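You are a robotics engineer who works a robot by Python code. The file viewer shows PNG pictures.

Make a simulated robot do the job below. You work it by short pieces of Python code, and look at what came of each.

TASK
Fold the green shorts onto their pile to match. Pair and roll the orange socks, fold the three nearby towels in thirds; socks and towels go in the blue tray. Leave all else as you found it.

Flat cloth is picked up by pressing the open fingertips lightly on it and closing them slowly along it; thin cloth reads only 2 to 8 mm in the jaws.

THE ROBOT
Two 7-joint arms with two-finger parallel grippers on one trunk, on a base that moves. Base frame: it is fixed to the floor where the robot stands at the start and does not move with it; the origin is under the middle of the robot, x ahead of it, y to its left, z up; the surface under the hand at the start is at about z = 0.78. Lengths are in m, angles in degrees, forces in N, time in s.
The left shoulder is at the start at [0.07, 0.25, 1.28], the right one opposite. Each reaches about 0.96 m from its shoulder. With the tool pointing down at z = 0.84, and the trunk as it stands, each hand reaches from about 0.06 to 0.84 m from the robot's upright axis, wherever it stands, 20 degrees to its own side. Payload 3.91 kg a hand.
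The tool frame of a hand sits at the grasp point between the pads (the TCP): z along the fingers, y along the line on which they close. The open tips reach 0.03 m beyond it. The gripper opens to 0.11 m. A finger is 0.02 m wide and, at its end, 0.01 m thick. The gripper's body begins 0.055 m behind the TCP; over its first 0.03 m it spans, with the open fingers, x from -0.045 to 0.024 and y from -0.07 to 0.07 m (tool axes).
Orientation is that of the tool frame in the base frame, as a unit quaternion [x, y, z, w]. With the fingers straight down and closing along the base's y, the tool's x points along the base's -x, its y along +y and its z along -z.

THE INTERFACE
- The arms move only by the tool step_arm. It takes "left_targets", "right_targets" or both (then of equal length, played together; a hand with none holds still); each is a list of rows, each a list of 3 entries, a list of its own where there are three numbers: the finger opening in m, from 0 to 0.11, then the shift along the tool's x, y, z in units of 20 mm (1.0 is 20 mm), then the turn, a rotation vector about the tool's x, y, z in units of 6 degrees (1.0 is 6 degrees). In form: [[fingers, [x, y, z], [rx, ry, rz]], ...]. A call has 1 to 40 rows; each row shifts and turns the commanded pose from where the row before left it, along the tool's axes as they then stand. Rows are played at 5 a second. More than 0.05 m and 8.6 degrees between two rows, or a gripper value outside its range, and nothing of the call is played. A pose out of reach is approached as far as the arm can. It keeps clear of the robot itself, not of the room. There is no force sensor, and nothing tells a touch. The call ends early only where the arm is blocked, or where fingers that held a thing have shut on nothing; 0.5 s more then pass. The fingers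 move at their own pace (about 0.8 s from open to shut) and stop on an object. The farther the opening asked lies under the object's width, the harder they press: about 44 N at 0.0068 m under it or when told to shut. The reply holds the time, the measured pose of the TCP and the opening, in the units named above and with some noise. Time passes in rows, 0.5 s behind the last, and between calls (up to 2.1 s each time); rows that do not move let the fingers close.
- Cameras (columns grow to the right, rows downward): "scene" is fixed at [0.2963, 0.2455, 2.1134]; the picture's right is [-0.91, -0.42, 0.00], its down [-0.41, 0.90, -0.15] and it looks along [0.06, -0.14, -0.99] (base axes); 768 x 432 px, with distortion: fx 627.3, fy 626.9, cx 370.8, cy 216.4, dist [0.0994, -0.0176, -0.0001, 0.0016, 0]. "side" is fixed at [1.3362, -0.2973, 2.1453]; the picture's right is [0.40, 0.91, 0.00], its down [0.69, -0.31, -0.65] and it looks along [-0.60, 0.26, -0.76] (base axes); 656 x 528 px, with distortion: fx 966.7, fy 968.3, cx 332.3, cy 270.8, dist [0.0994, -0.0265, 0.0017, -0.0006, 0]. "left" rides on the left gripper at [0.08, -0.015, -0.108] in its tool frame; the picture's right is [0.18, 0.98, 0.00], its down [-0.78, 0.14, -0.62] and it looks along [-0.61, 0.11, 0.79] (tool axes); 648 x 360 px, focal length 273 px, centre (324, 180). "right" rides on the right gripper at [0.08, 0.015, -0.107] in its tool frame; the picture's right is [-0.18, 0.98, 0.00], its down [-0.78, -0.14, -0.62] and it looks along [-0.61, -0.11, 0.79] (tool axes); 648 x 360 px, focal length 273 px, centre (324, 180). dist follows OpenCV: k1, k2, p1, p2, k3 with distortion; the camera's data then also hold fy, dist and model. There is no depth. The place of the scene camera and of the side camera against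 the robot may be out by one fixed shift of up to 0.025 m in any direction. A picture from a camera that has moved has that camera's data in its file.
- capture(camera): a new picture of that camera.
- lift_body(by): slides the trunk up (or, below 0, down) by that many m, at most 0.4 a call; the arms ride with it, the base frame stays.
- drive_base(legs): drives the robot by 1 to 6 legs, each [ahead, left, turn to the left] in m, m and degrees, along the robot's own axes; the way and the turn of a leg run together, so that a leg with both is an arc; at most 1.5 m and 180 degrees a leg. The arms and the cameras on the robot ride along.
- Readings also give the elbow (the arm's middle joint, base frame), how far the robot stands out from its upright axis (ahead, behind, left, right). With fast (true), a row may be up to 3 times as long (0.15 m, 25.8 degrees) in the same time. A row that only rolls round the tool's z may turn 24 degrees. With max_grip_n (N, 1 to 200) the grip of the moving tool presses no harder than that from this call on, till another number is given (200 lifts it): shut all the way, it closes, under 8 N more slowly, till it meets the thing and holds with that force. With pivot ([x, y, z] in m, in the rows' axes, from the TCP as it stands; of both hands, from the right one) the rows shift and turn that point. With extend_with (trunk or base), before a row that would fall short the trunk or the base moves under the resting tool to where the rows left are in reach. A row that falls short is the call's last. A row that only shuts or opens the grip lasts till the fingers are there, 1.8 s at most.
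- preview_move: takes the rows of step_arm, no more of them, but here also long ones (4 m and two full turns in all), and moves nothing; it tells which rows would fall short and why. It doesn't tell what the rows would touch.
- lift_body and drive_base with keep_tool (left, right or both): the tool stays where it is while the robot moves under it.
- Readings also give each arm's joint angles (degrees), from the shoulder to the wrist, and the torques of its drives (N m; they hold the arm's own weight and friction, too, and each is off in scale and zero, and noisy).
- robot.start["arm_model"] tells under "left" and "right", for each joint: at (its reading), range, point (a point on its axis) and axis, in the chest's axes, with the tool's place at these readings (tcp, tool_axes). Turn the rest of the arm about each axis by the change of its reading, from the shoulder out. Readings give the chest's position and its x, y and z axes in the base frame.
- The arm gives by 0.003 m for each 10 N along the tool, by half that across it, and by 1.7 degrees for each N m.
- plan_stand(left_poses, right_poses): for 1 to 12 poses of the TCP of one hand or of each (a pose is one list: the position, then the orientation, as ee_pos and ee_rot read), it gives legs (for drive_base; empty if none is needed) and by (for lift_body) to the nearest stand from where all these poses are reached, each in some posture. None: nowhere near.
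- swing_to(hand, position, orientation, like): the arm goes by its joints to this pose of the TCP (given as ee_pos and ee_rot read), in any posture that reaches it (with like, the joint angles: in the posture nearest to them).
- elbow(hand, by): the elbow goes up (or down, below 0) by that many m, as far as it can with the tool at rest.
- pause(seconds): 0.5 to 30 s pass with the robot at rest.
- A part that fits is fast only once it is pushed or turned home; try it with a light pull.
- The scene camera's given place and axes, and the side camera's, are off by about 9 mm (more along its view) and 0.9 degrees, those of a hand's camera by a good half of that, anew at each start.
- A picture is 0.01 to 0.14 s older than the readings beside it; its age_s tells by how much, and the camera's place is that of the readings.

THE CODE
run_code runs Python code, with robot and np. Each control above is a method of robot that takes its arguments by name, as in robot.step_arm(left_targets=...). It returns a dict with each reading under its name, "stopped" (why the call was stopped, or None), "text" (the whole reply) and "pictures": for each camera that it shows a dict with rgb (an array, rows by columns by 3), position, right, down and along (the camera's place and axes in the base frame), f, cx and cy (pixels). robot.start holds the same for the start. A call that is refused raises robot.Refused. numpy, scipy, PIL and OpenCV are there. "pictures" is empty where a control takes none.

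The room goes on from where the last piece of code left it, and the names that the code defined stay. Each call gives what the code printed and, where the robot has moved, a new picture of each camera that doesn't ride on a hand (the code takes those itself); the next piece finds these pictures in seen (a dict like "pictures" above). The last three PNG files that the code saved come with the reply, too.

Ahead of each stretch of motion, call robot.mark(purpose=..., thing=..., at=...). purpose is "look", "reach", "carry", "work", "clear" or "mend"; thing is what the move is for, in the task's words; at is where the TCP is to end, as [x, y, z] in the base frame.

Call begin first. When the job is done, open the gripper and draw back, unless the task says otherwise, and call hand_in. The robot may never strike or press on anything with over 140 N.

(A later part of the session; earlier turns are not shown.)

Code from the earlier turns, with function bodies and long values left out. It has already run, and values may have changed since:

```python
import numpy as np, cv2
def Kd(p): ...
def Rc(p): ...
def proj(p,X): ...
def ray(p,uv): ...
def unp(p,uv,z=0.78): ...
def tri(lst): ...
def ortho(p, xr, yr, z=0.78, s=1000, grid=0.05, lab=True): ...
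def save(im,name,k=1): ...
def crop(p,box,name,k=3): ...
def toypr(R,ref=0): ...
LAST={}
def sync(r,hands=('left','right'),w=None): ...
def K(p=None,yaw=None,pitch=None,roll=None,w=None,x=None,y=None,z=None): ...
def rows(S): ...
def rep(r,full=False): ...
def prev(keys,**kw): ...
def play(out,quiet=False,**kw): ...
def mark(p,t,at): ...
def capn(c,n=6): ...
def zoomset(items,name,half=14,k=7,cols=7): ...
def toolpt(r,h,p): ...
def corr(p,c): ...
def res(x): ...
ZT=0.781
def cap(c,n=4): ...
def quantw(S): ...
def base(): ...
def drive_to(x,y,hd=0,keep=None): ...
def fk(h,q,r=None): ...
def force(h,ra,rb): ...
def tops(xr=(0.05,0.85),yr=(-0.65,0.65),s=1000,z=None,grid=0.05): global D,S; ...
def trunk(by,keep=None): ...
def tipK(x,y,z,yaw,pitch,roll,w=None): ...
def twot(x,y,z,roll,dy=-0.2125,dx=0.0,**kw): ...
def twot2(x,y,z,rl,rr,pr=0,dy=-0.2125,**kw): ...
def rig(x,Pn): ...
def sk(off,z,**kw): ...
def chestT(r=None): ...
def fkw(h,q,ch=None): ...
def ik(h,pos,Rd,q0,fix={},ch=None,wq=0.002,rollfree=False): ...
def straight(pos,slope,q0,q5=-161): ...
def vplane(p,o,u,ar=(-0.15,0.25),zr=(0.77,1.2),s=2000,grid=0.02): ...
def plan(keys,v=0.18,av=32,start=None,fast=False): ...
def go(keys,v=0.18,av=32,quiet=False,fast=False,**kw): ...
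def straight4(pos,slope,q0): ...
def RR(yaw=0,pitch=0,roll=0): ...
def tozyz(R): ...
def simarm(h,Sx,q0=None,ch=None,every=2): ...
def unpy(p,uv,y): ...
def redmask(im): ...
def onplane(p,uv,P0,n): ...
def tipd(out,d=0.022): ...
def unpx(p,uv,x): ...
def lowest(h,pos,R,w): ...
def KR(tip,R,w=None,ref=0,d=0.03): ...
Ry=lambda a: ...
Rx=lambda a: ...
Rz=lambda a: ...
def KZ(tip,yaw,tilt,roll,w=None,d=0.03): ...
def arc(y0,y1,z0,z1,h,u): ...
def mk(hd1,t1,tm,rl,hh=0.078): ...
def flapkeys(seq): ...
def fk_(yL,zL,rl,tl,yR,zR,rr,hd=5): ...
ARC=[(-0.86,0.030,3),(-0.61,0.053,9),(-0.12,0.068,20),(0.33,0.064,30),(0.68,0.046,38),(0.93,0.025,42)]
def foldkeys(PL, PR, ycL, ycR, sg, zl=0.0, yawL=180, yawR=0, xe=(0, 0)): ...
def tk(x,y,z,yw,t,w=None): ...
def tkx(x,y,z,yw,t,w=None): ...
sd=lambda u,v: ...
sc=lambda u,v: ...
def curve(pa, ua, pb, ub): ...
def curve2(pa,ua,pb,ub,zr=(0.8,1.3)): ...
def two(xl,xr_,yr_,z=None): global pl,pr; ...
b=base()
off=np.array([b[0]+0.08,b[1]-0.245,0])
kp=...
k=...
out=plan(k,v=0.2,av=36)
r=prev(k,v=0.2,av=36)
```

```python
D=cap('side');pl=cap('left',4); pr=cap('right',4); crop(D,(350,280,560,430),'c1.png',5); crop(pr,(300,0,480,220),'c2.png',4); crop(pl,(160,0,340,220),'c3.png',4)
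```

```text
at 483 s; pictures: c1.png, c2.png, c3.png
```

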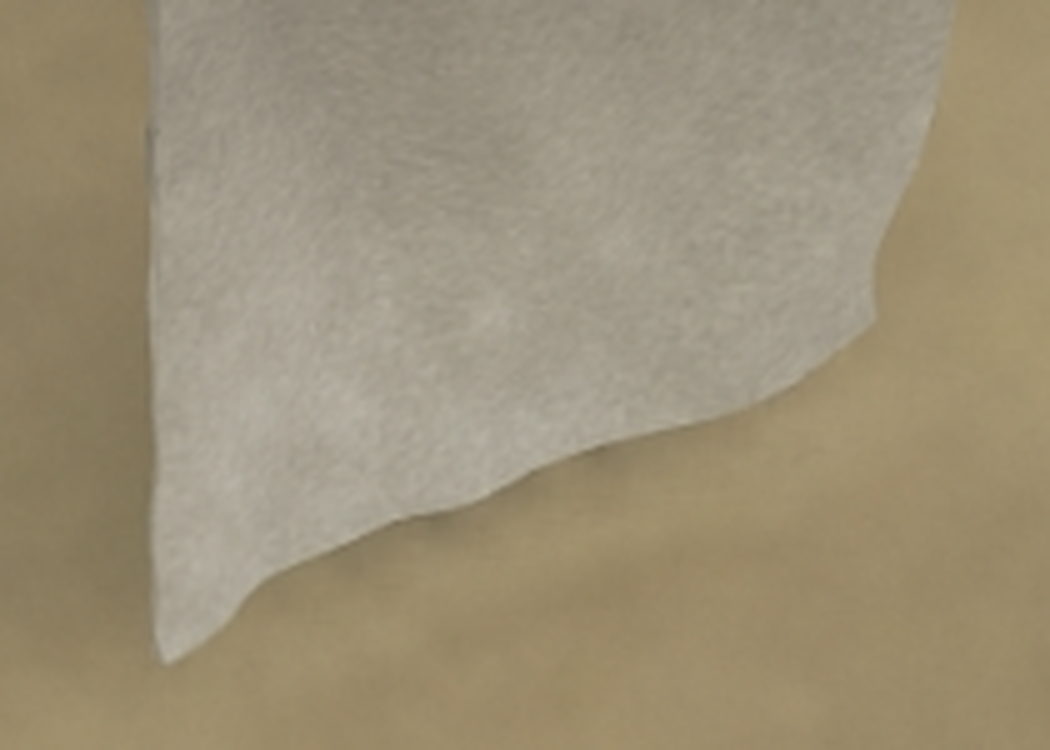

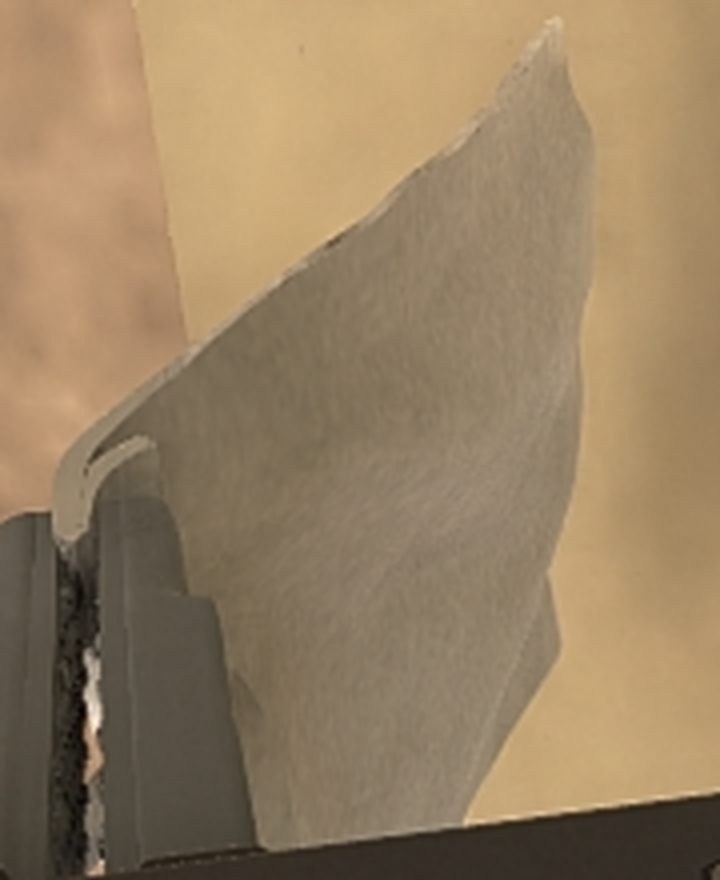

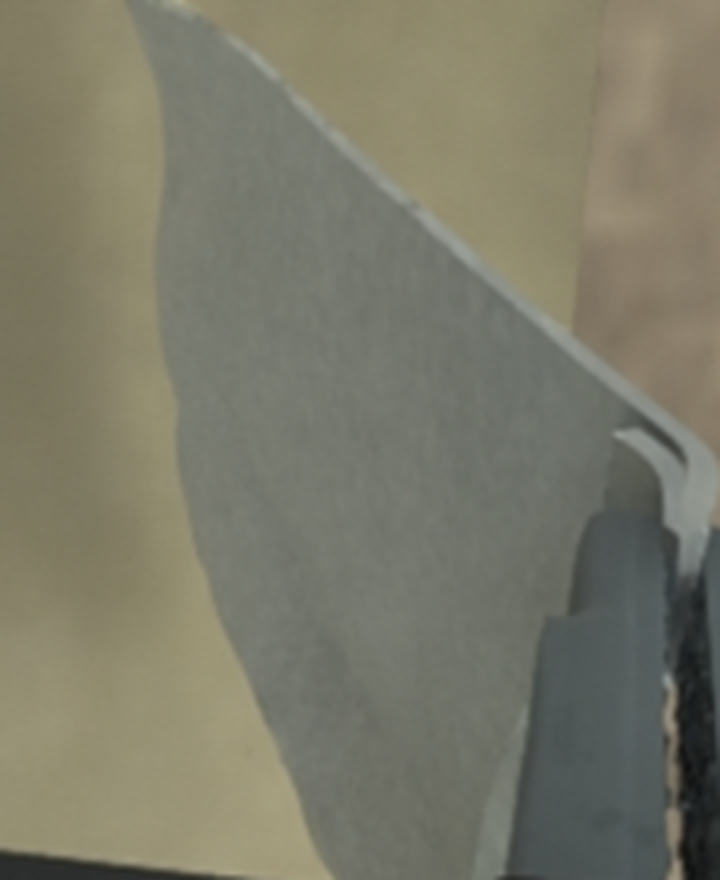

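```python
print(tri([(D,(383.4,412.8)),(pr,(438.8,4.5))]))
yl,yr=0.354,0.106
k=[dict(L=tkx(x_,yl,z_,270,t_),R=tkx(x_,yr,z_,90,t_)) for x_,z_,t_ in [(0.585,1.172,-32),(0.535,1.13,-32),(0.42,1.015,-30),(0.30,0.893,-22),(0.228,0.817,-12)]]
r=prev(k,v=0.2); print(r['text'][:400])
if 'every row' in r['text']:
    mark('work','white towel',[0.222,0.106,0.846])
    go(k,v=0.2)
    tops(xr=(0.1,0.7),yr=(-0.05,0.55),s=1400)
```

```text
(array([0.6305618 , 0.10410055, 0.82445254]), array([0.0013, 0.0013]))
rows 14 step 1 every row is in reach
every row is in reach
t=486.9 stopped=None
 left pos [0.2205 0.355  0.8462] ypr [2.698e+02 1.000e-01 1.230e+01] w 0.0038 | err [-1.3  1.  -0.1] | q [  50   37 -100  139   31  -95   13]
 right pos [0.2217 0.1055 0.8464] ypr [ 90.1   0.1 -12.1] w 0.0038 | err [-0.1 -0.5  0.1] | q [  63   39 -113  140   34  -86   19]
at 487 s; pictures: scene, side, o1.png, o2.png
```

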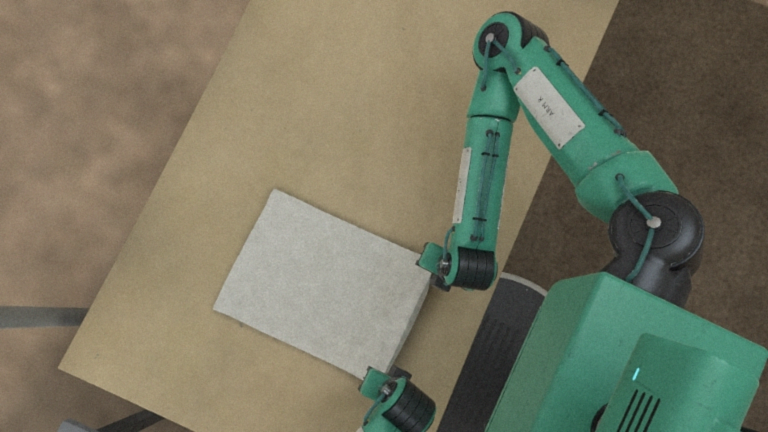

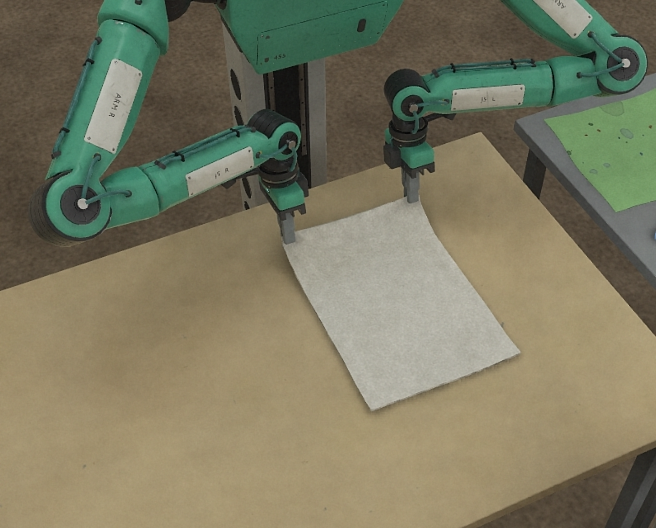

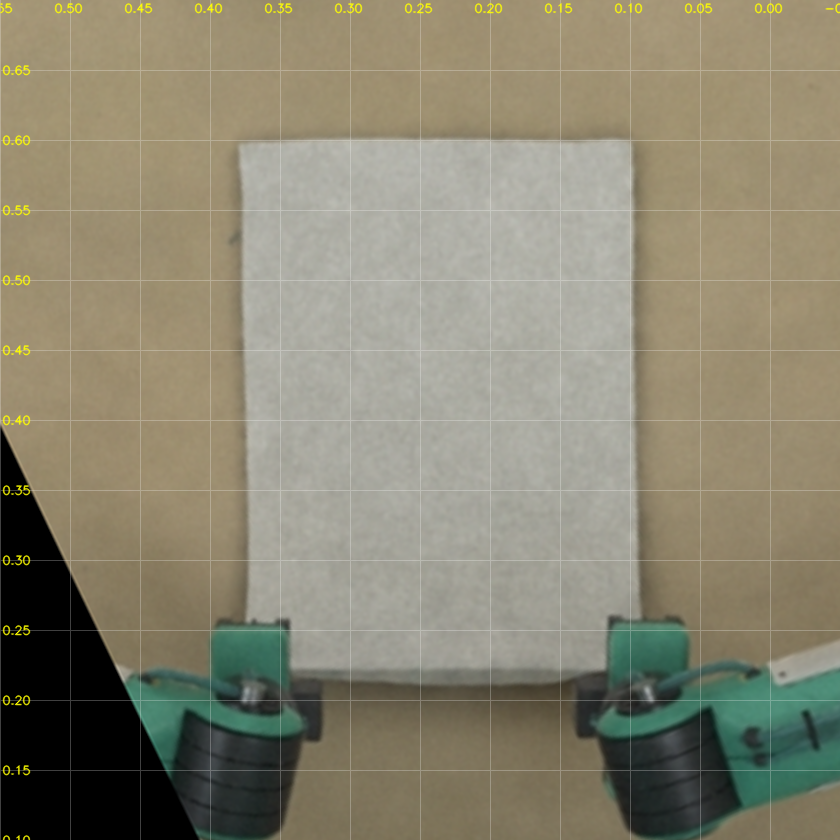

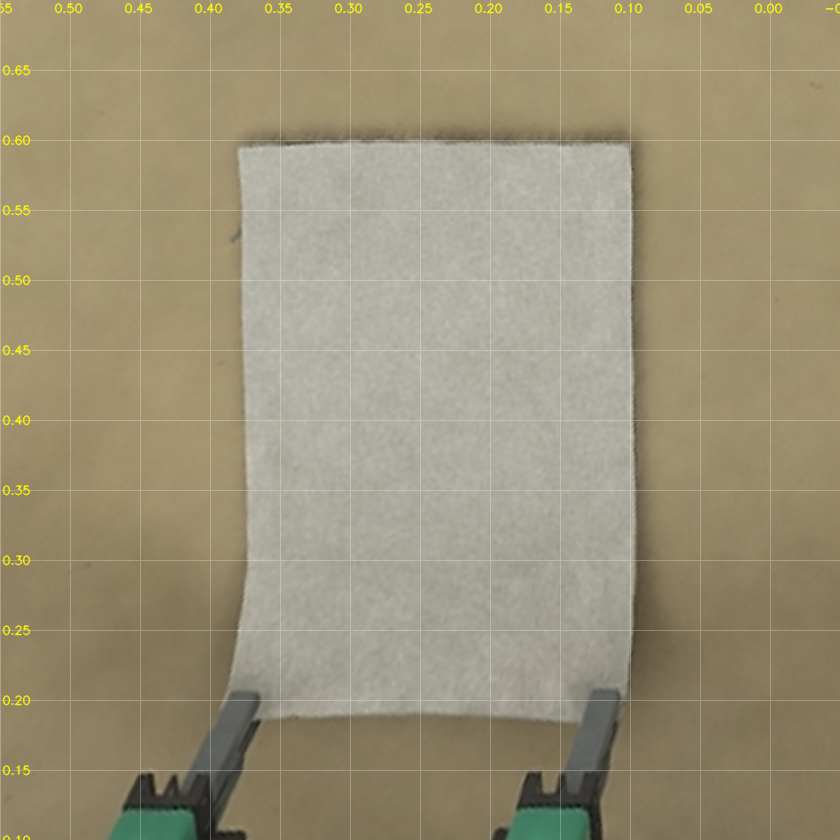

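```python
def foldkeysx(PL,PR,xcL,xcR,sg,zl=0.0,ye=(0,0),skip=0):
    ks=[]
    for a_,h_,t_ in ARC[skip:]:
        d={}
        for nm,P,xc,yw,yy in (('L',PL,xcL,270,ye[0]),('R',PR,xcR,90,ye[1])):
            Lf=abs(P[0]-xc); u=(a_+1)/1.93
            z=0.783+(h_*Lf/0.094 if a_<0.9 else h_)+zl*u
            d[nm]=tkx(xc+sg*a_*Lf,P[1]+yy*u,z,yw,sg*t_)
        ks.append(d)
    return ks
kf=foldkeysx((0.221,0.354),(0.221,0.106),0.321,0.321,+1,zl=-0.004,ye=(0.004,0.004),skip=1)
r=prev(kf,v=0.12,av=38); print(r['text'][:400]); print(plan(kf)['left'][-1].round(3))
if 'every row' in r['text']:
    mark('work','white towel',[0.434,0.11,0.826])
    go(kf,v=0.12,av=38)
    tops(xr=(0.1,0.7),yr=(-0.05,0.55),s=1400)
    pl=cap('left',4); pr=cap('right',4); save(np.vstack([pl['rgb'],pr['rgb']]),'h.png',1.2)
```

```text
rows 11 step 1 every row is in reach
every row is in reach
[  0.434   0.358   0.826 270.      0.    -42.      0.   ]
t=490.4 stopped=None
 left pos [0.4345 0.3585 0.8257] ypr [270.1  -0.  -41.8] w 0.0037 | err [ 0.4  0.5 -0.6] | q [  60   24  -84   75   98 -103  -37]
 right pos [0.4356 0.1098 0.8262] ypr [90.   0.1 41.8] w 0.0038 | err [ 1.5 -0.2 -0.1] | q [ 68  24 -98  74 107 -95 -41]
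at 490 s; pictures: scene, side, o1.png, o2.png, h.png
```

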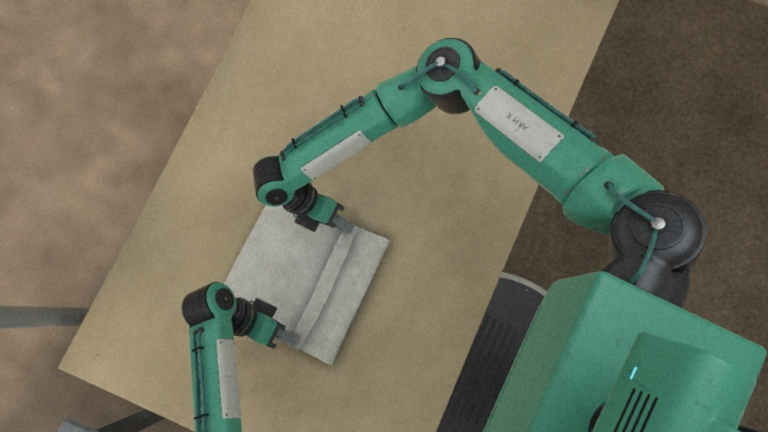

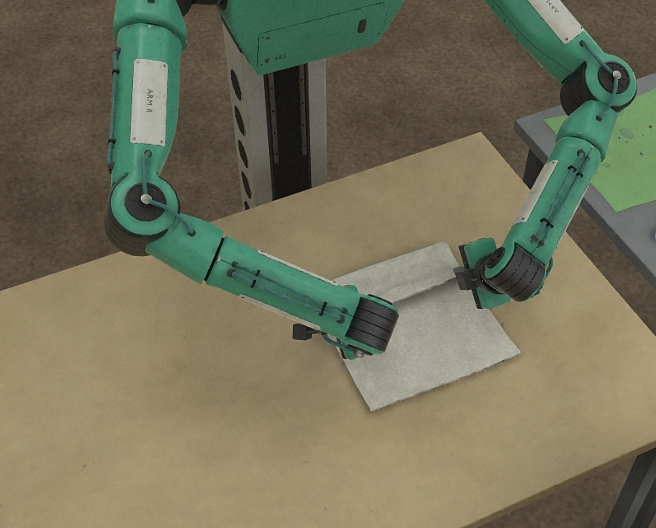

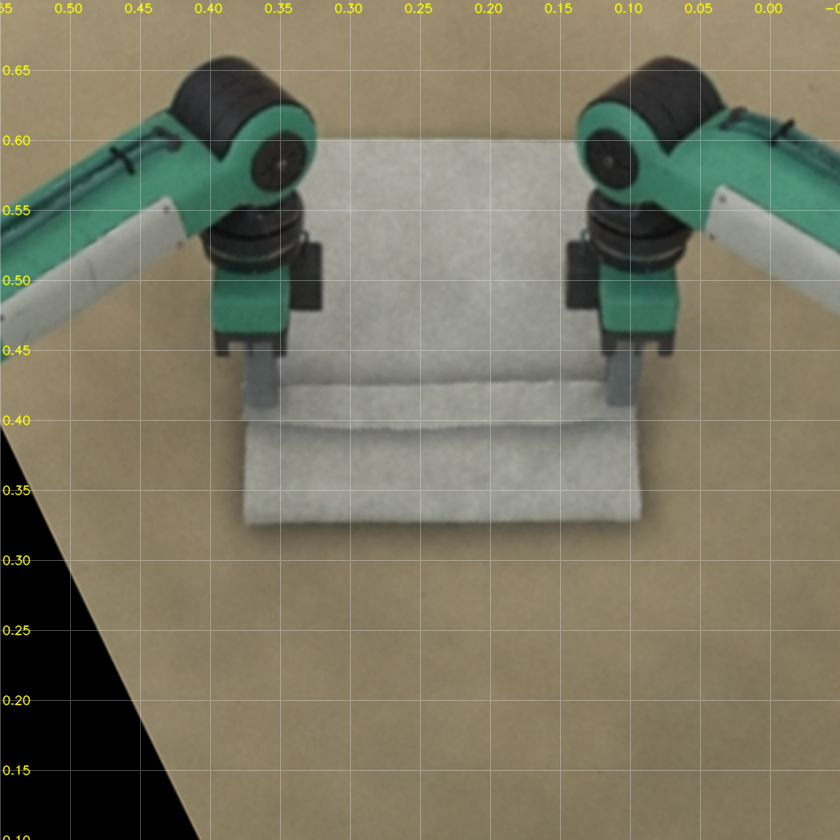

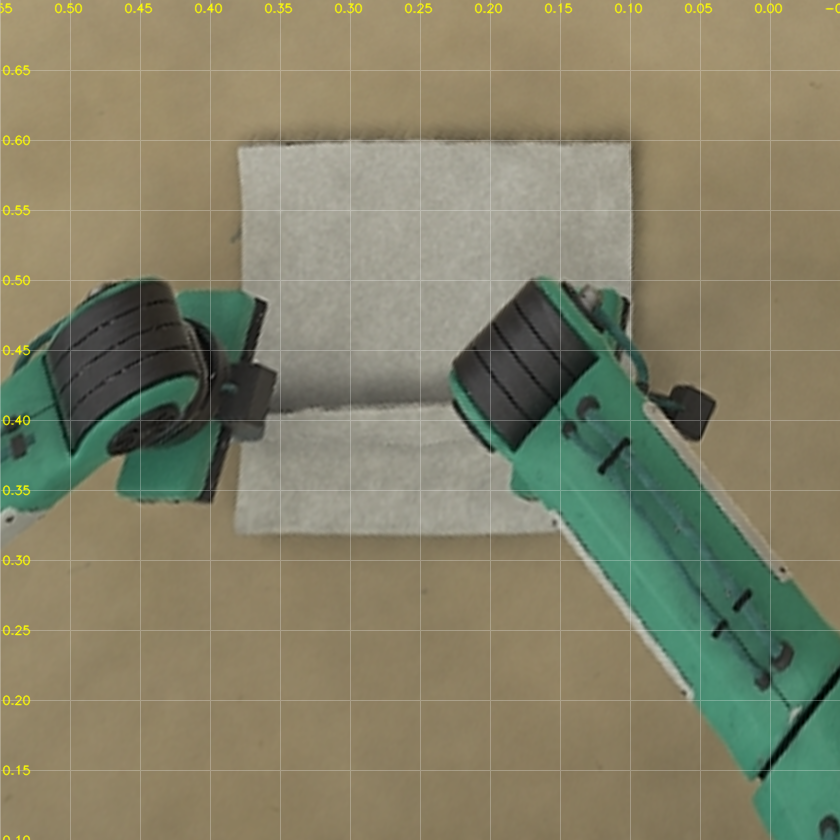

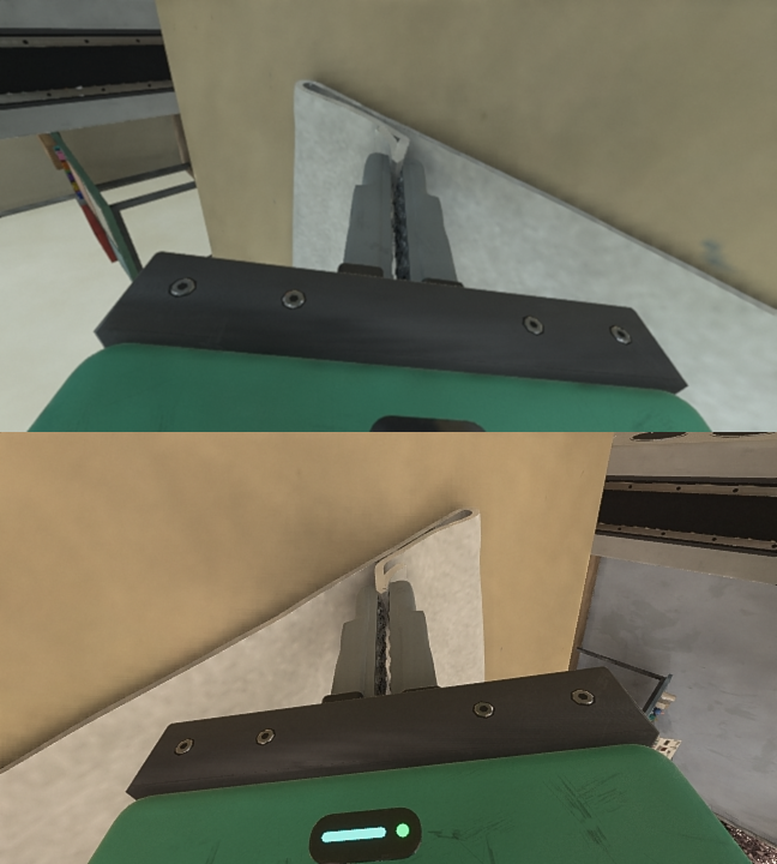

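```python
k=[dict(L=tkx(0.417,0.358,0.804,270,42,0.018),R=tkx(0.417,0.11,0.804,90,42,0.018),t=0.4),
   dict(L=tkx(0.472,0.359,0.807,270,31),R=tkx(0.472,0.11,0.807,90,31),v=0.07),
   dict(L=tkx(0.53,0.363,0.822,270,11,0.042),R=tkx(0.53,0.11,0.822,90,11,0.042)),
   dict(L=tkx(0.568,0.366,0.812,270,0),R=tkx(0.569,0.111,0.812,90,0))]
r=prev(k+[dict(L=K(z=0.81),R=K(z=0.81))],av=38); print(r['text'][:400])
if 'every row' in r['text']:
    mark('reach','white towel',[0.569,0.111,0.812])
    go(k,av=38)
    tops(xr=(0.1,0.7),yr=(-0.05,0.55),s=1400)
    pl=cap('left',4); pr=cap('right',4)
    a=np.array(ortho(pl,(0.42,0.64),(0.28,0.42),z=ZT+.004,s=3500,grid=0.02)); b=np.array(ortho(pr,(0.42,0.64),(0.06,0.20),z=ZT+.004,s=3500,grid=0.02)); save(np.hstack([a,b]),'h.png')
```

```text
rows 11 step 1 every row is in reach
every row is in reach
t=494.5 stopped=None
 left pos [0.568  0.3658 0.8417] ypr [270.  -0.   0.] w 0.0425 | err [ 0.  -0.2 -0.3] | q [ 66  27 -86  80  70 -80 -35]
 right pos [0.569  0.1108 0.8418] ypr [90.2  0.1 -0.1] w 0.0418 | err [ 0.  -0.2 -0.2] | q [  76   26 -101   79   80  -71  -34]
at 494 s; pictures: scene, side, o1.png, o2.png, h.png
```

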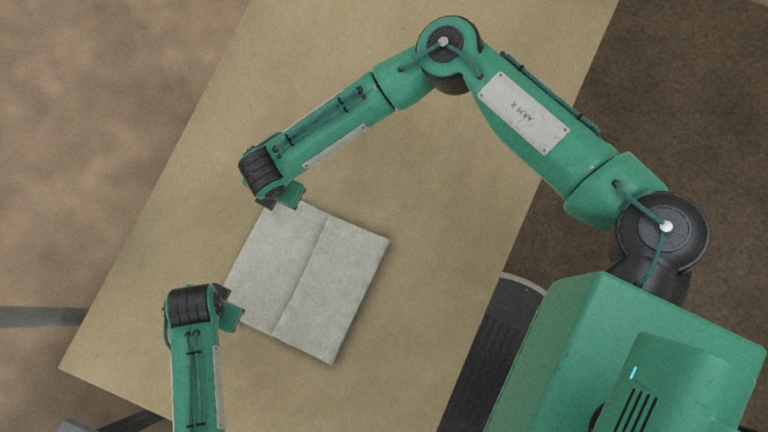

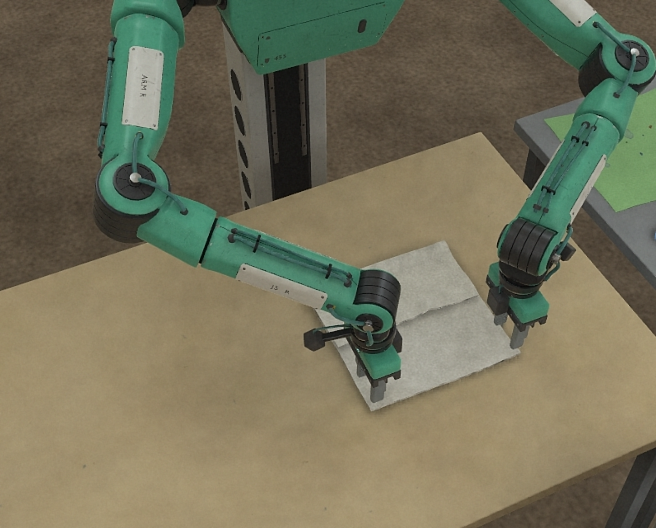

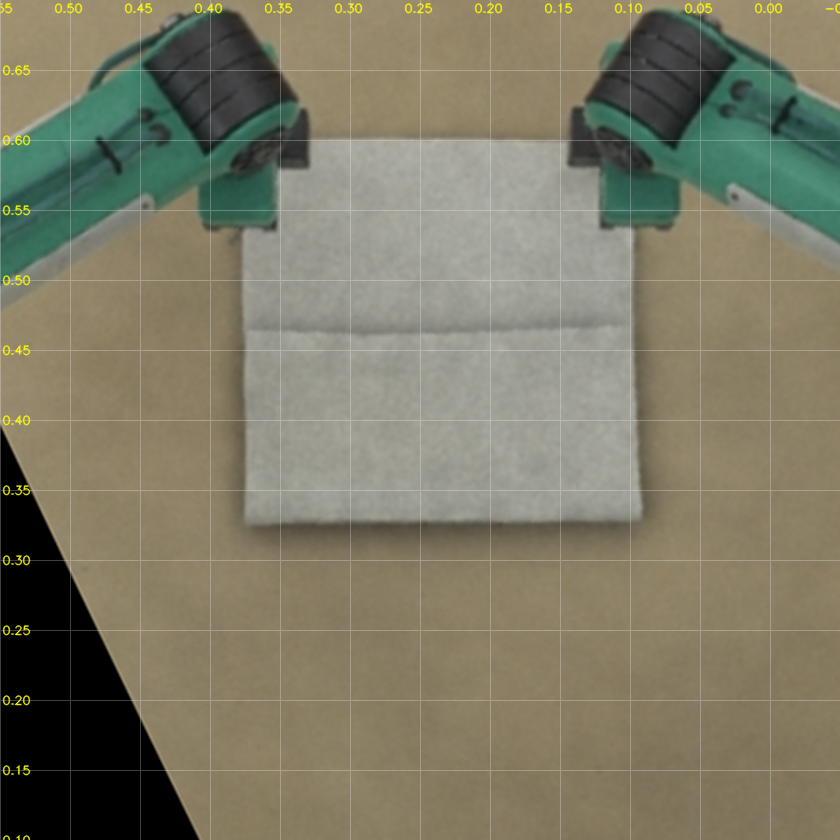

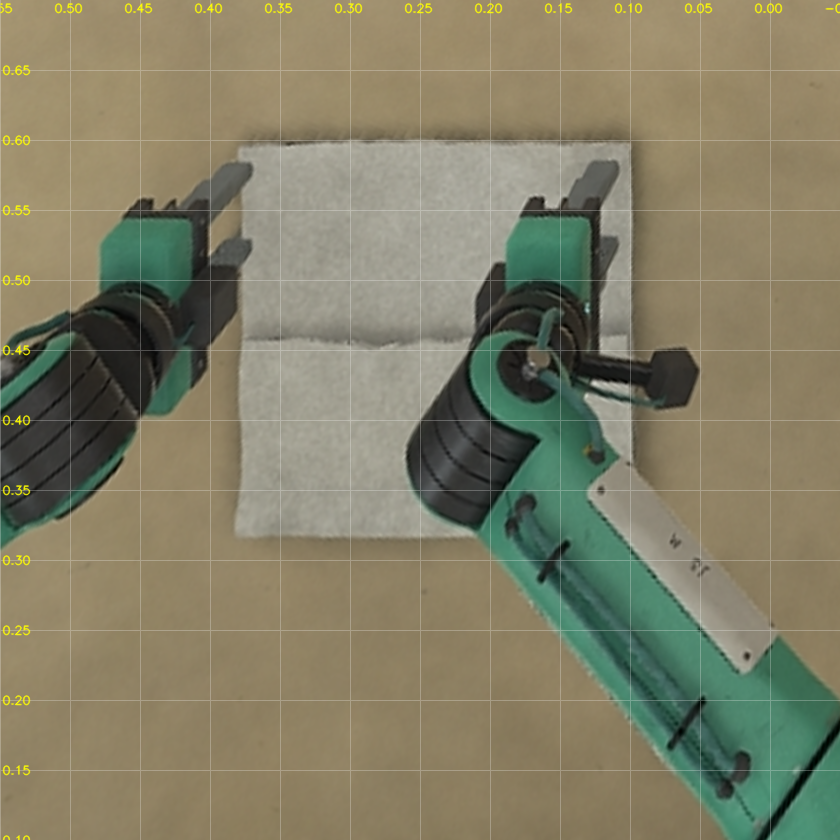

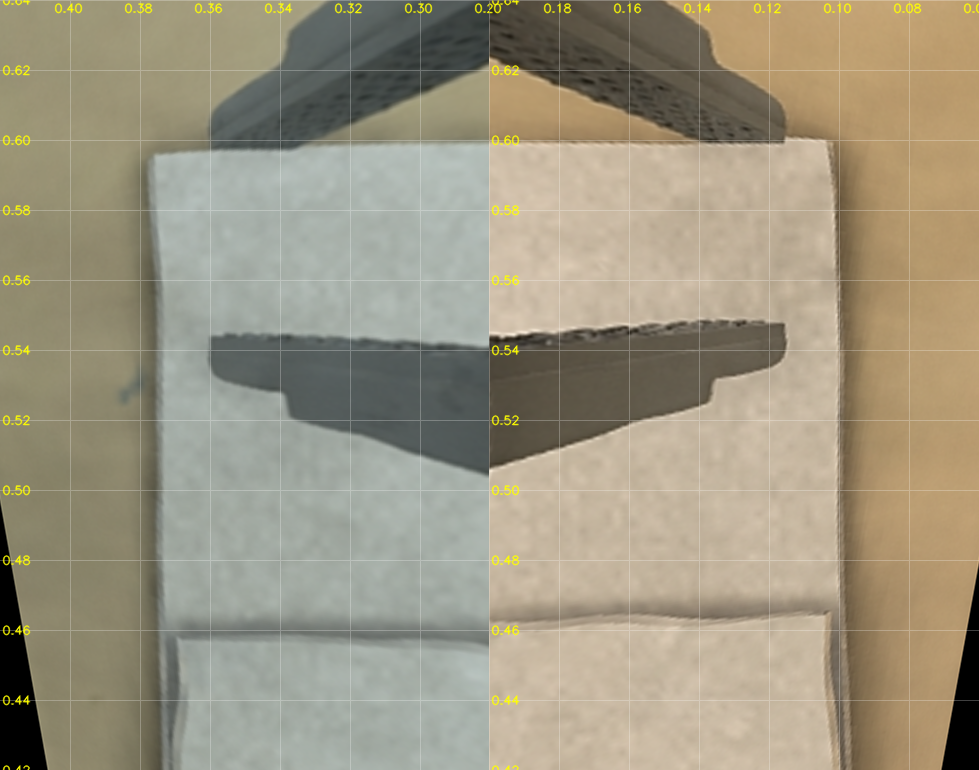

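```python
import time
tops((0.25,0.75),(0.0,0.5),s=1800)
pl=cap('left',4); pr=cap('right',4)
a=np.array(ortho(pl,(0.42,0.68),(0.26,0.44),z=ZT+.004,s=3000,grid=0.02)); b=np.array(ortho(pr,(0.42,0.68),(0.04,0.22),z=ZT+.004,s=3000,grid=0.02))
print(a.shape,b.shape)
save(np.hstack([a,b]) if a.shape[0]==b.shape[0] else np.vstack([a,b]),'h.png')
print(ARC)
print({k:v for k,v in LAST.items() if k not in('text','pictures')})
```

```text
(780, 540, 3) (780, 540, 3)
[(-0.86, 0.03, 3), (-0.61, 0.053, 9), (-0.12, 0.068, 20), (0.33, 0.064, 30), (0.68, 0.046, 38), (0.93, 0.025, 42)]
{'stopped': None, 'time': 494.5, 'left_ee_pos': [0.568, 0.3658, 0.8417], 'left_ee_rot': [0.707, 0.707, 0.0, 0.0], 'left_width': 0.0425, 'left_joint angles': [66.4, 26.9, -85.5, 80.4, 70.0, -80.3, -35.0], 'left_joint torques': [22.44, 2.81, 10.5, 3.24, -0.19, -0.05, 0.11], 'left_elbow': [0.339, 0.653, 1.1029], 'right_ee_pos': [0.569, 0.1108, 0.8418], 'right_ee_rot': [0.708, -0.706, 0.0, -0.001], 'right_width': 0.0418, 'right_joint angles': [76.1, 25.8, -100.8, 79.4, 80.0, -71.1, -34.3], 'right_joint torques': [24.4, 1.35, 10.52, 2.01, 0.06, 0.04, -0.22], 'right_elbow': [0.351, -0.1669, 1.156], "left joints allow a turn about the tool's z of": [140.0, -250.0], "right joints allow a turn about the tool's z of": [210.0, -130.0], 'trunk travel left (down, up)': [-0.683, 0.257], 'robot x, y, heading': [-0.0752, 0.2434, -0.7], 'stands out': [0.7, 0.29, 0.49, 0.49], 'chest position': [-0.0655, 0.2447, 1.2483], 'chest axes': [[0.9999, -0.012, -0.0046], [0.012, 0.9999, 0.0001], [0.0046, -0.0001, 1.0]]}
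at 494 s; pictures: o1.png, o2.png, h.png
```

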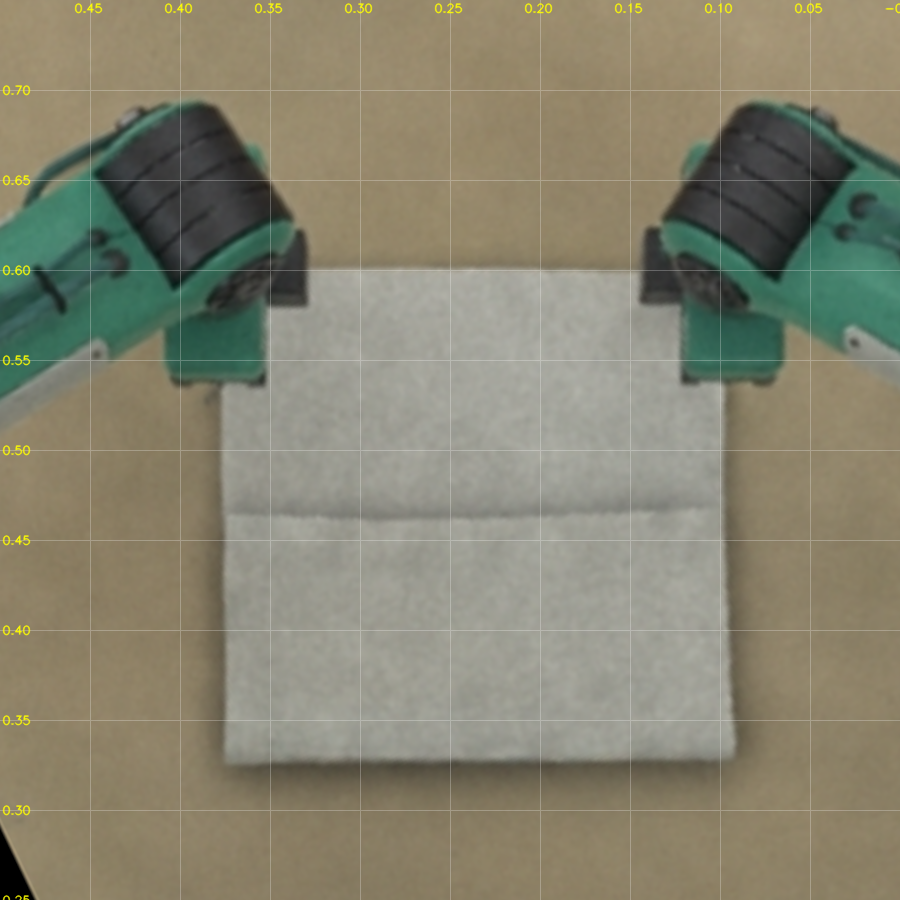

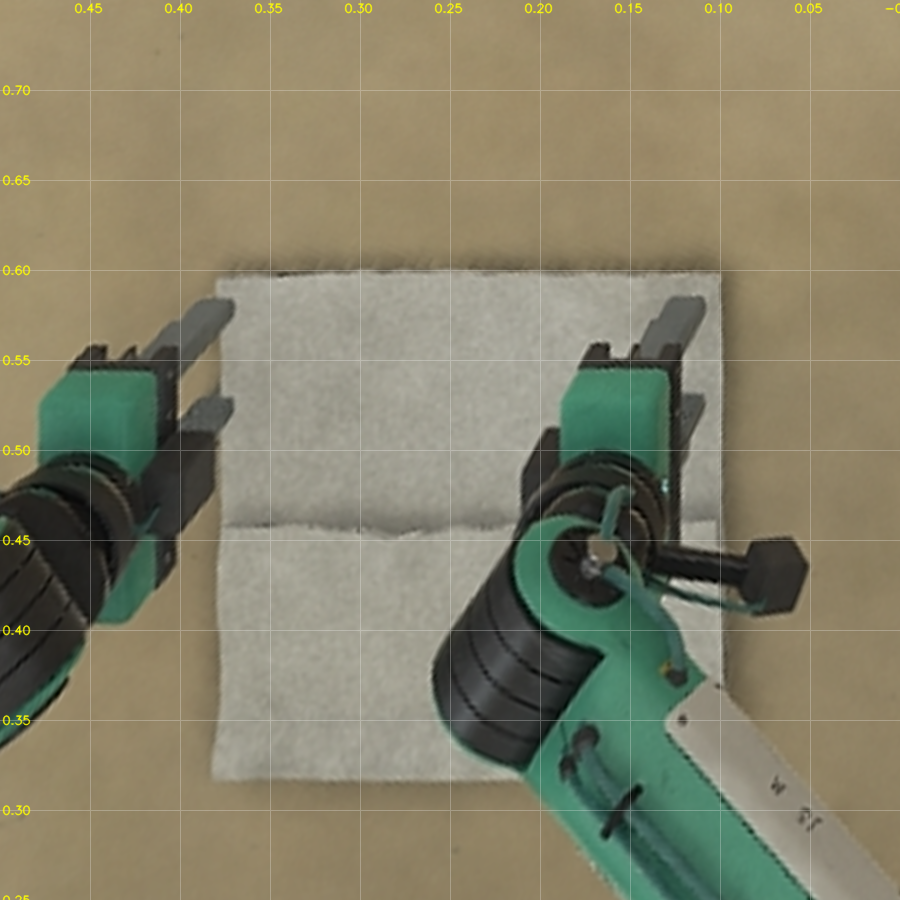

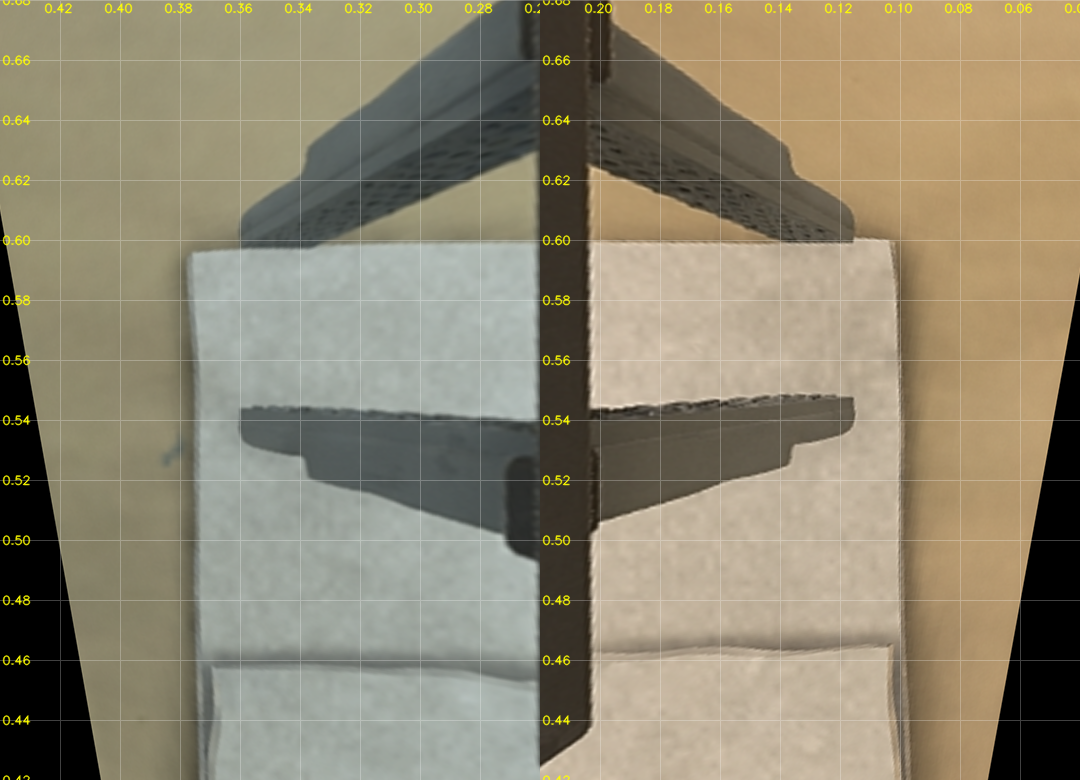

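```python
ks=[dict(L=K((0.566,0.365,0.822)),R=K((0.570,0.113,0.822)),v=0.1),
    dict(L=K(z=0.8108),R=K(z=0.812),v=0.04,stop=True),
    dict(L=K(x=0.552,w=0.0),R=K(x=0.556,w=0.0),t=1.6,stop=True),
    dict(L=K(),R=K(),t=0.2)]
out=plan(ks)
for h in out: print(h); print(np.round(out[h],4))
```

```text
left
[[ 5.680e-01  3.660e-01  8.420e-01  2.700e+02  0.000e+00  0.000e+00
   4.200e-02]
 [ 5.662e-01  3.651e-01  8.257e-01  2.700e+02  0.000e+00  0.000e+00
   4.200e-02]
 [ 5.660e-01  3.650e-01  8.153e-01  2.700e+02  0.000e+00  0.000e+00
   4.200e-02]
 [ 5.660e-01  3.650e-01  8.108e-01  2.700e+02  0.000e+00  0.000e+00
   4.200e-02]
 [ 5.654e-01  3.650e-01  8.108e-01  2.700e+02  0.000e+00  0.000e+00
   4.200e-02]
 [ 5.638e-01  3.650e-01  8.108e-01  2.700e+02  0.000e+00  0.000e+00
   3.540e-02]
 [ 5.616e-01  3.650e-01  8.108e-01  2.700e+02  0.000e+00  0.000e+00
   2.870e-02]
 [ 5.590e-01  3.650e-01  8.108e-01  2.700e+02  0.000e+00  0.000e+00
   2.100e-02]
 [ 5.564e-01  3.650e-01  8.108e-01  2.700e+02  0.000e+00  0.000e+00
   1.330e-02]
 [ 5.542e-01  3.650e-01  8.108e-01  2.700e+02  0.000e+00  0.000e+00
   0.000e+00]
 [ 5.526e-01  3.650e-01  8.108e-01  2.700e+02  0.000e+00  0.000e+00
   0.000e+00]
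 [ 5.520e-01  3.650e-01  8.108e-01  2.700e+02  0.000e+00  0.000e+00
   0.000e+00]
 [ 5.520e-01  3.650e-01  8.108e-01  2.700e+02 -0.000e+00  0.000e+00
   0.000e+00]]
right
[[ 5.690e-01  1.110e-01  8.420e-01  9.000e+01  0.000e+00  0.000e+00
   4.200e-02]
 [ 5.699e-01  1.128e-01  8.255e-01  9.000e+01  0.000e+00  0.000e+00
   4.200e-02]
 [ 5.700e-01  1.130e-01  8.160e-01  9.000e+01  0.000e+00  0.000e+00
   4.200e-02]
 [ 5.700e-01  1.130e-01  8.120e-01  9.000e+01  0.000e+00  0.000e+00
   4.200e-02]
 [ 5.694e-01  1.130e-01  8.120e-01  9.000e+01  0.000e+00  0.000e+00
   4.200e-02]
 [ 5.678e-01  1.130e-01  8.120e-01  9.000e+01  0.000e+00  0.000e+00
   3.540e-02]
 [ 5.656e-01  1.130e-01  8.120e-01  9.000e+01  0.000e+00  0.000e+00
   2.870e-02]
 [ 5.630e-01  1.130e-01  8.120e-01  9.000e+01  0.000e+00  0.000e+00
   2.100e-02]
 [ 5.604e-01  1.130e-01  8.120e-01  9.000e+01  0.000e+00  0.000e+00
   1.330e-02]
 [ 5.582e-01  1.130e-01  8.120e-01  9.000e+01  0.000e+00  0.000e+00
   0.000e+00]
 [ 5.566e-01  1.130e-01  8.120e-01  9.000e+01  0.000e+00  0.000e+00
   0.000e+00]
 [ 5.560e-01  1.130e-01  8.120e-01  9.000e+01  0.000e+00  0.000e+00
   0.000e+00]
 [ 5.560e-01  1.130e-01  8.120e-01  9.000e+01 -0.000e+00  0.000e+00
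   0.000e+00]]
at 494 s; pictures: none, as the robot has not moved
```

```python
mark('reach','white towel',[0.552,0.365,0.811])
r=go(ks)
print(LAST['left_width'],LAST['right_width'])
pl=cap('left',4); pr=cap('right',4)
a=np.array(ortho(pl,(0.30,0.64),(0.26,0.44),z=ZT+.004,s=2600,grid=0.02)); b=np.array(ortho(pr,(0.30,0.64),(0.04,0.22),z=ZT+.004,s=2600,grid=0.02))
save(np.hstack([a,b]),'h.png')
tops((0.25,0.75),(0.0,0.5),s=1800)
```

```text
t=497.0 stopped=None
 left pos [0.5539 0.365  0.8148] ypr [2.702e+02 2.000e-01 5.000e-01] w 0.0041 | err [1.9 0.  4. ] | q [ 64  27 -86  81  68 -78 -34]
 right pos [0.558  0.1134 0.8153] ypr [90.   0.1 -0.6] w 0.0040 | err [2.  0.4 3.3] | q [  74   26 -101   79   77  -69  -33]
0.0041 0.004
at 497 s; pictures: scene, side, h.png, o1.png, o2.png
```

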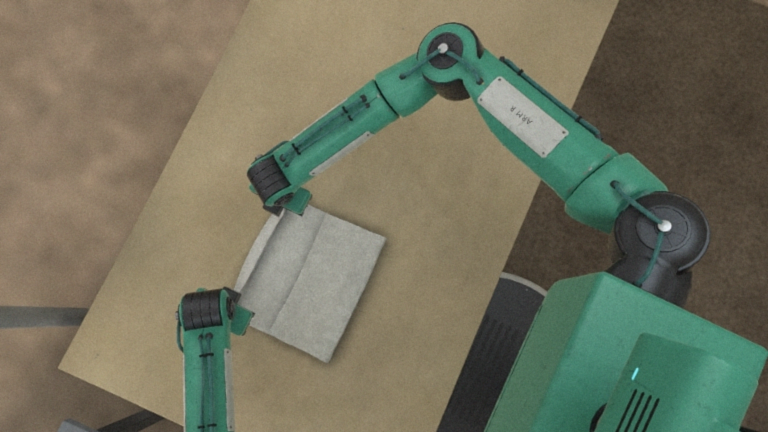

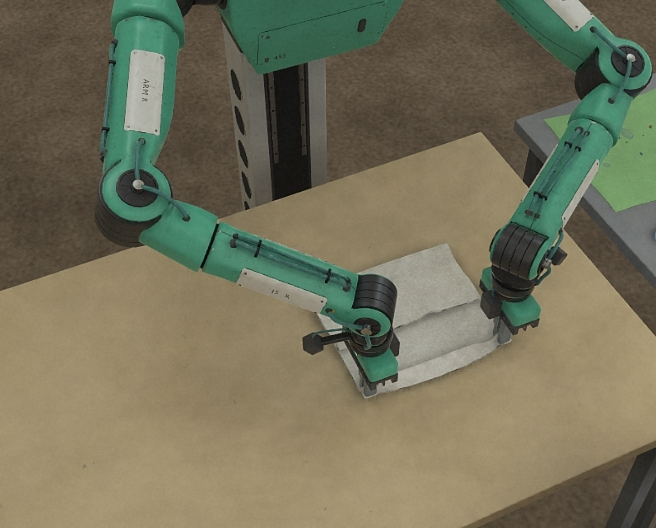

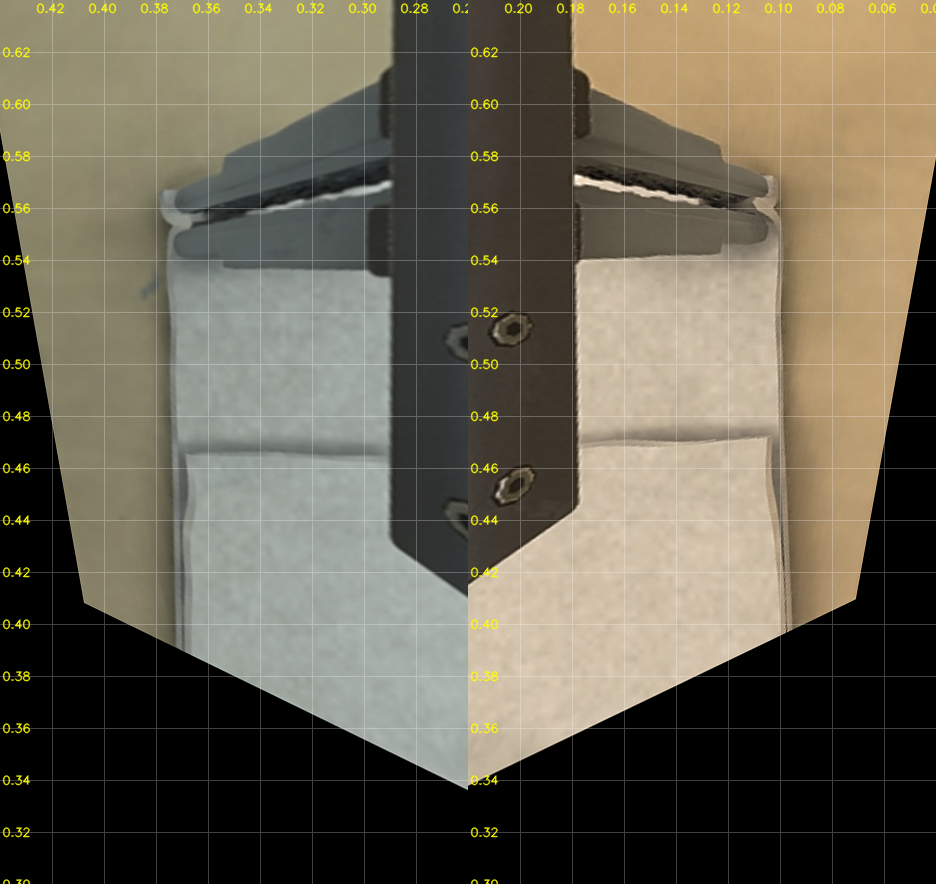

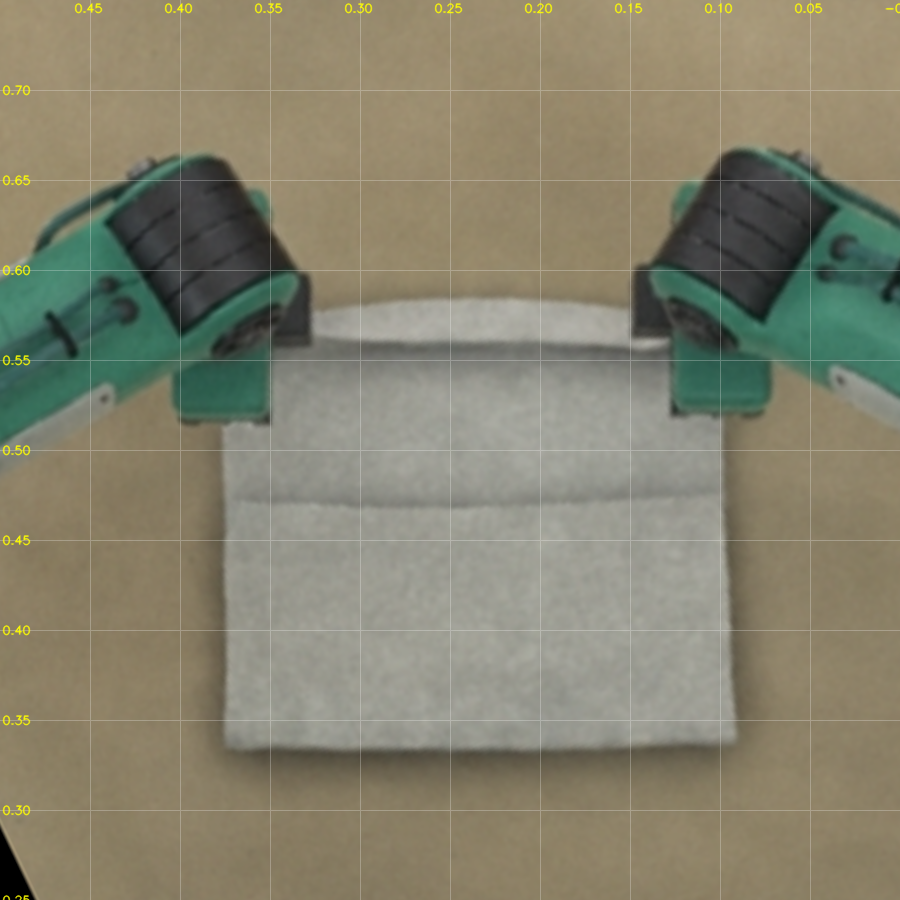

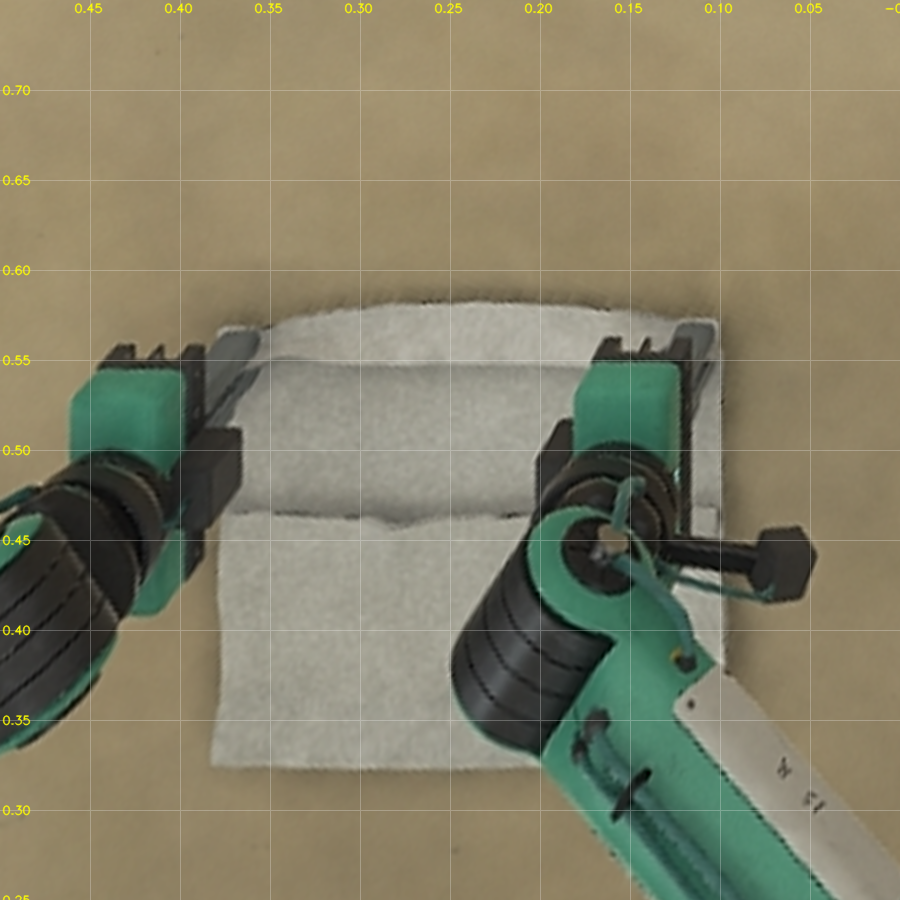

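```python
PL=(0.554,0.365); PR=(0.558,0.113)
kf=foldkeysx(PL,PR,0.4705,0.475,-1,zl=0,ye=(-0.002,-0.004))
kf[-1]['stop']=True
out=plan(kf,v=0.12,av=38)
for h in out: print(h); print(np.round(out[h],3))
r=prev(kf,v=0.12,av=38); print(r['text'][:600])
for h in ('left','right'): simarm(h,out[h])
print(tipd(out))
```

```text
left
[[  0.552   0.365   0.811 270.      0.      0.      0.   ]
 [  0.545   0.365   0.83  270.      0.      1.796   0.   ]
 [  0.532   0.365   0.849 270.     -0.      5.125   0.   ]
 [  0.514   0.365   0.861 270.     -0.      9.711   0.   ]
 [  0.493   0.364   0.868 270.     -0.     14.65    0.   ]
 [  0.471   0.364   0.872 270.     -0.     19.801   0.   ]
 [  0.449   0.364   0.87  270.      0.     24.966   0.   ]
 [  0.428   0.364   0.866 270.      0.     30.04    0.   ]
 [  0.408   0.363   0.856 270.      0.     34.983   0.   ]
 [  0.389   0.363   0.843 270.     -0.     39.174   0.   ]
 [  0.373   0.363   0.83  270.     -0.     42.      0.   ]]
right
[[  0.556   0.113   0.812  90.      0.      0.      0.   ]
 [  0.549   0.113   0.83   90.      0.     -1.796   0.   ]
 [  0.537   0.113   0.849  90.      0.     -5.125   0.   ]
 [  0.518   0.112   0.861  90.      0.     -9.711   0.   ]
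 [  0.497   0.112   0.868  90.      0.    -14.65    0.   ]
 [  0.476   0.111   0.871  90.      0.    -19.801   0.   ]
 [  0.454   0.111   0.87   90.      0.    -24.966   0.   ]
 [  0.432   0.11    0.865  90.      0.    -30.04    0.   ]
 [  0.413   0.11    0.856  90.      0.    -34.983   0.   ]
 [  0.394   0.109   0.843  90.      0.    -39.174   0.   ]
 [  0.378   0.109   0.83   90.      0.    -42.      0.   ]]
rows 10 step 1 every row is in reach
every row is in reach
0 [ 63  27 -86  80  68 -78 -35] elbow [0.33 0.65 1.09] err 0.000 0.0
2 [ 65  31 -86  91  64 -79 -28] elbow [0.32 0.68 1.1 ] err 0.000 0.0
4 [ 64  36 -87 105  52 -79 -17] elbow [0.31 0.7  1.1 ] err 0.000 0.0
6 [ 61  38 -90 116  36 -80  -7] elbow [0.29 0.72 1.09] err 0.000 0.0
8 [ 56  40 -94 123  18 -83   2] elbow [0.27 0.73 1.07] err 0.000 0.0
10 [ 50  39 -99 125   2 -86   8] elbow [0.25 0.73 1.04] err 0.000 0.0
0 [  73   25 -101   78   78  -69  -34] elbow [ 0.35 -0.16  1.14] err 0.000 0.0
2 [  76   29 -101   89   73  -70  -26] elbow [ 0.34 -0.19  1.16] err 0.000 0.0
4 [  76   34 -103  104   59  -69  -13] elbow [ 0.33 -0.22  1.16] err 0.000 0.0
6 [  74   37 -105  115   41  -72    0] elbow [ 0.31 -0.24  1.15] err 0.000 0.0
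8 [  69   38 -108  123   22  -78   10] elbow [ 0.29 -0.24  1.12] err 0.000 0.0
10 [  63   38 -113  125    6  -82   17] elbow [ 0.28 -0.24  1.09] err 0.000 0.0
[0.252 0.252 0.252 0.252 0.253 0.253 0.253 0.253 0.254 0.254 0.254]
at 497 s; pictures: scene, side
```

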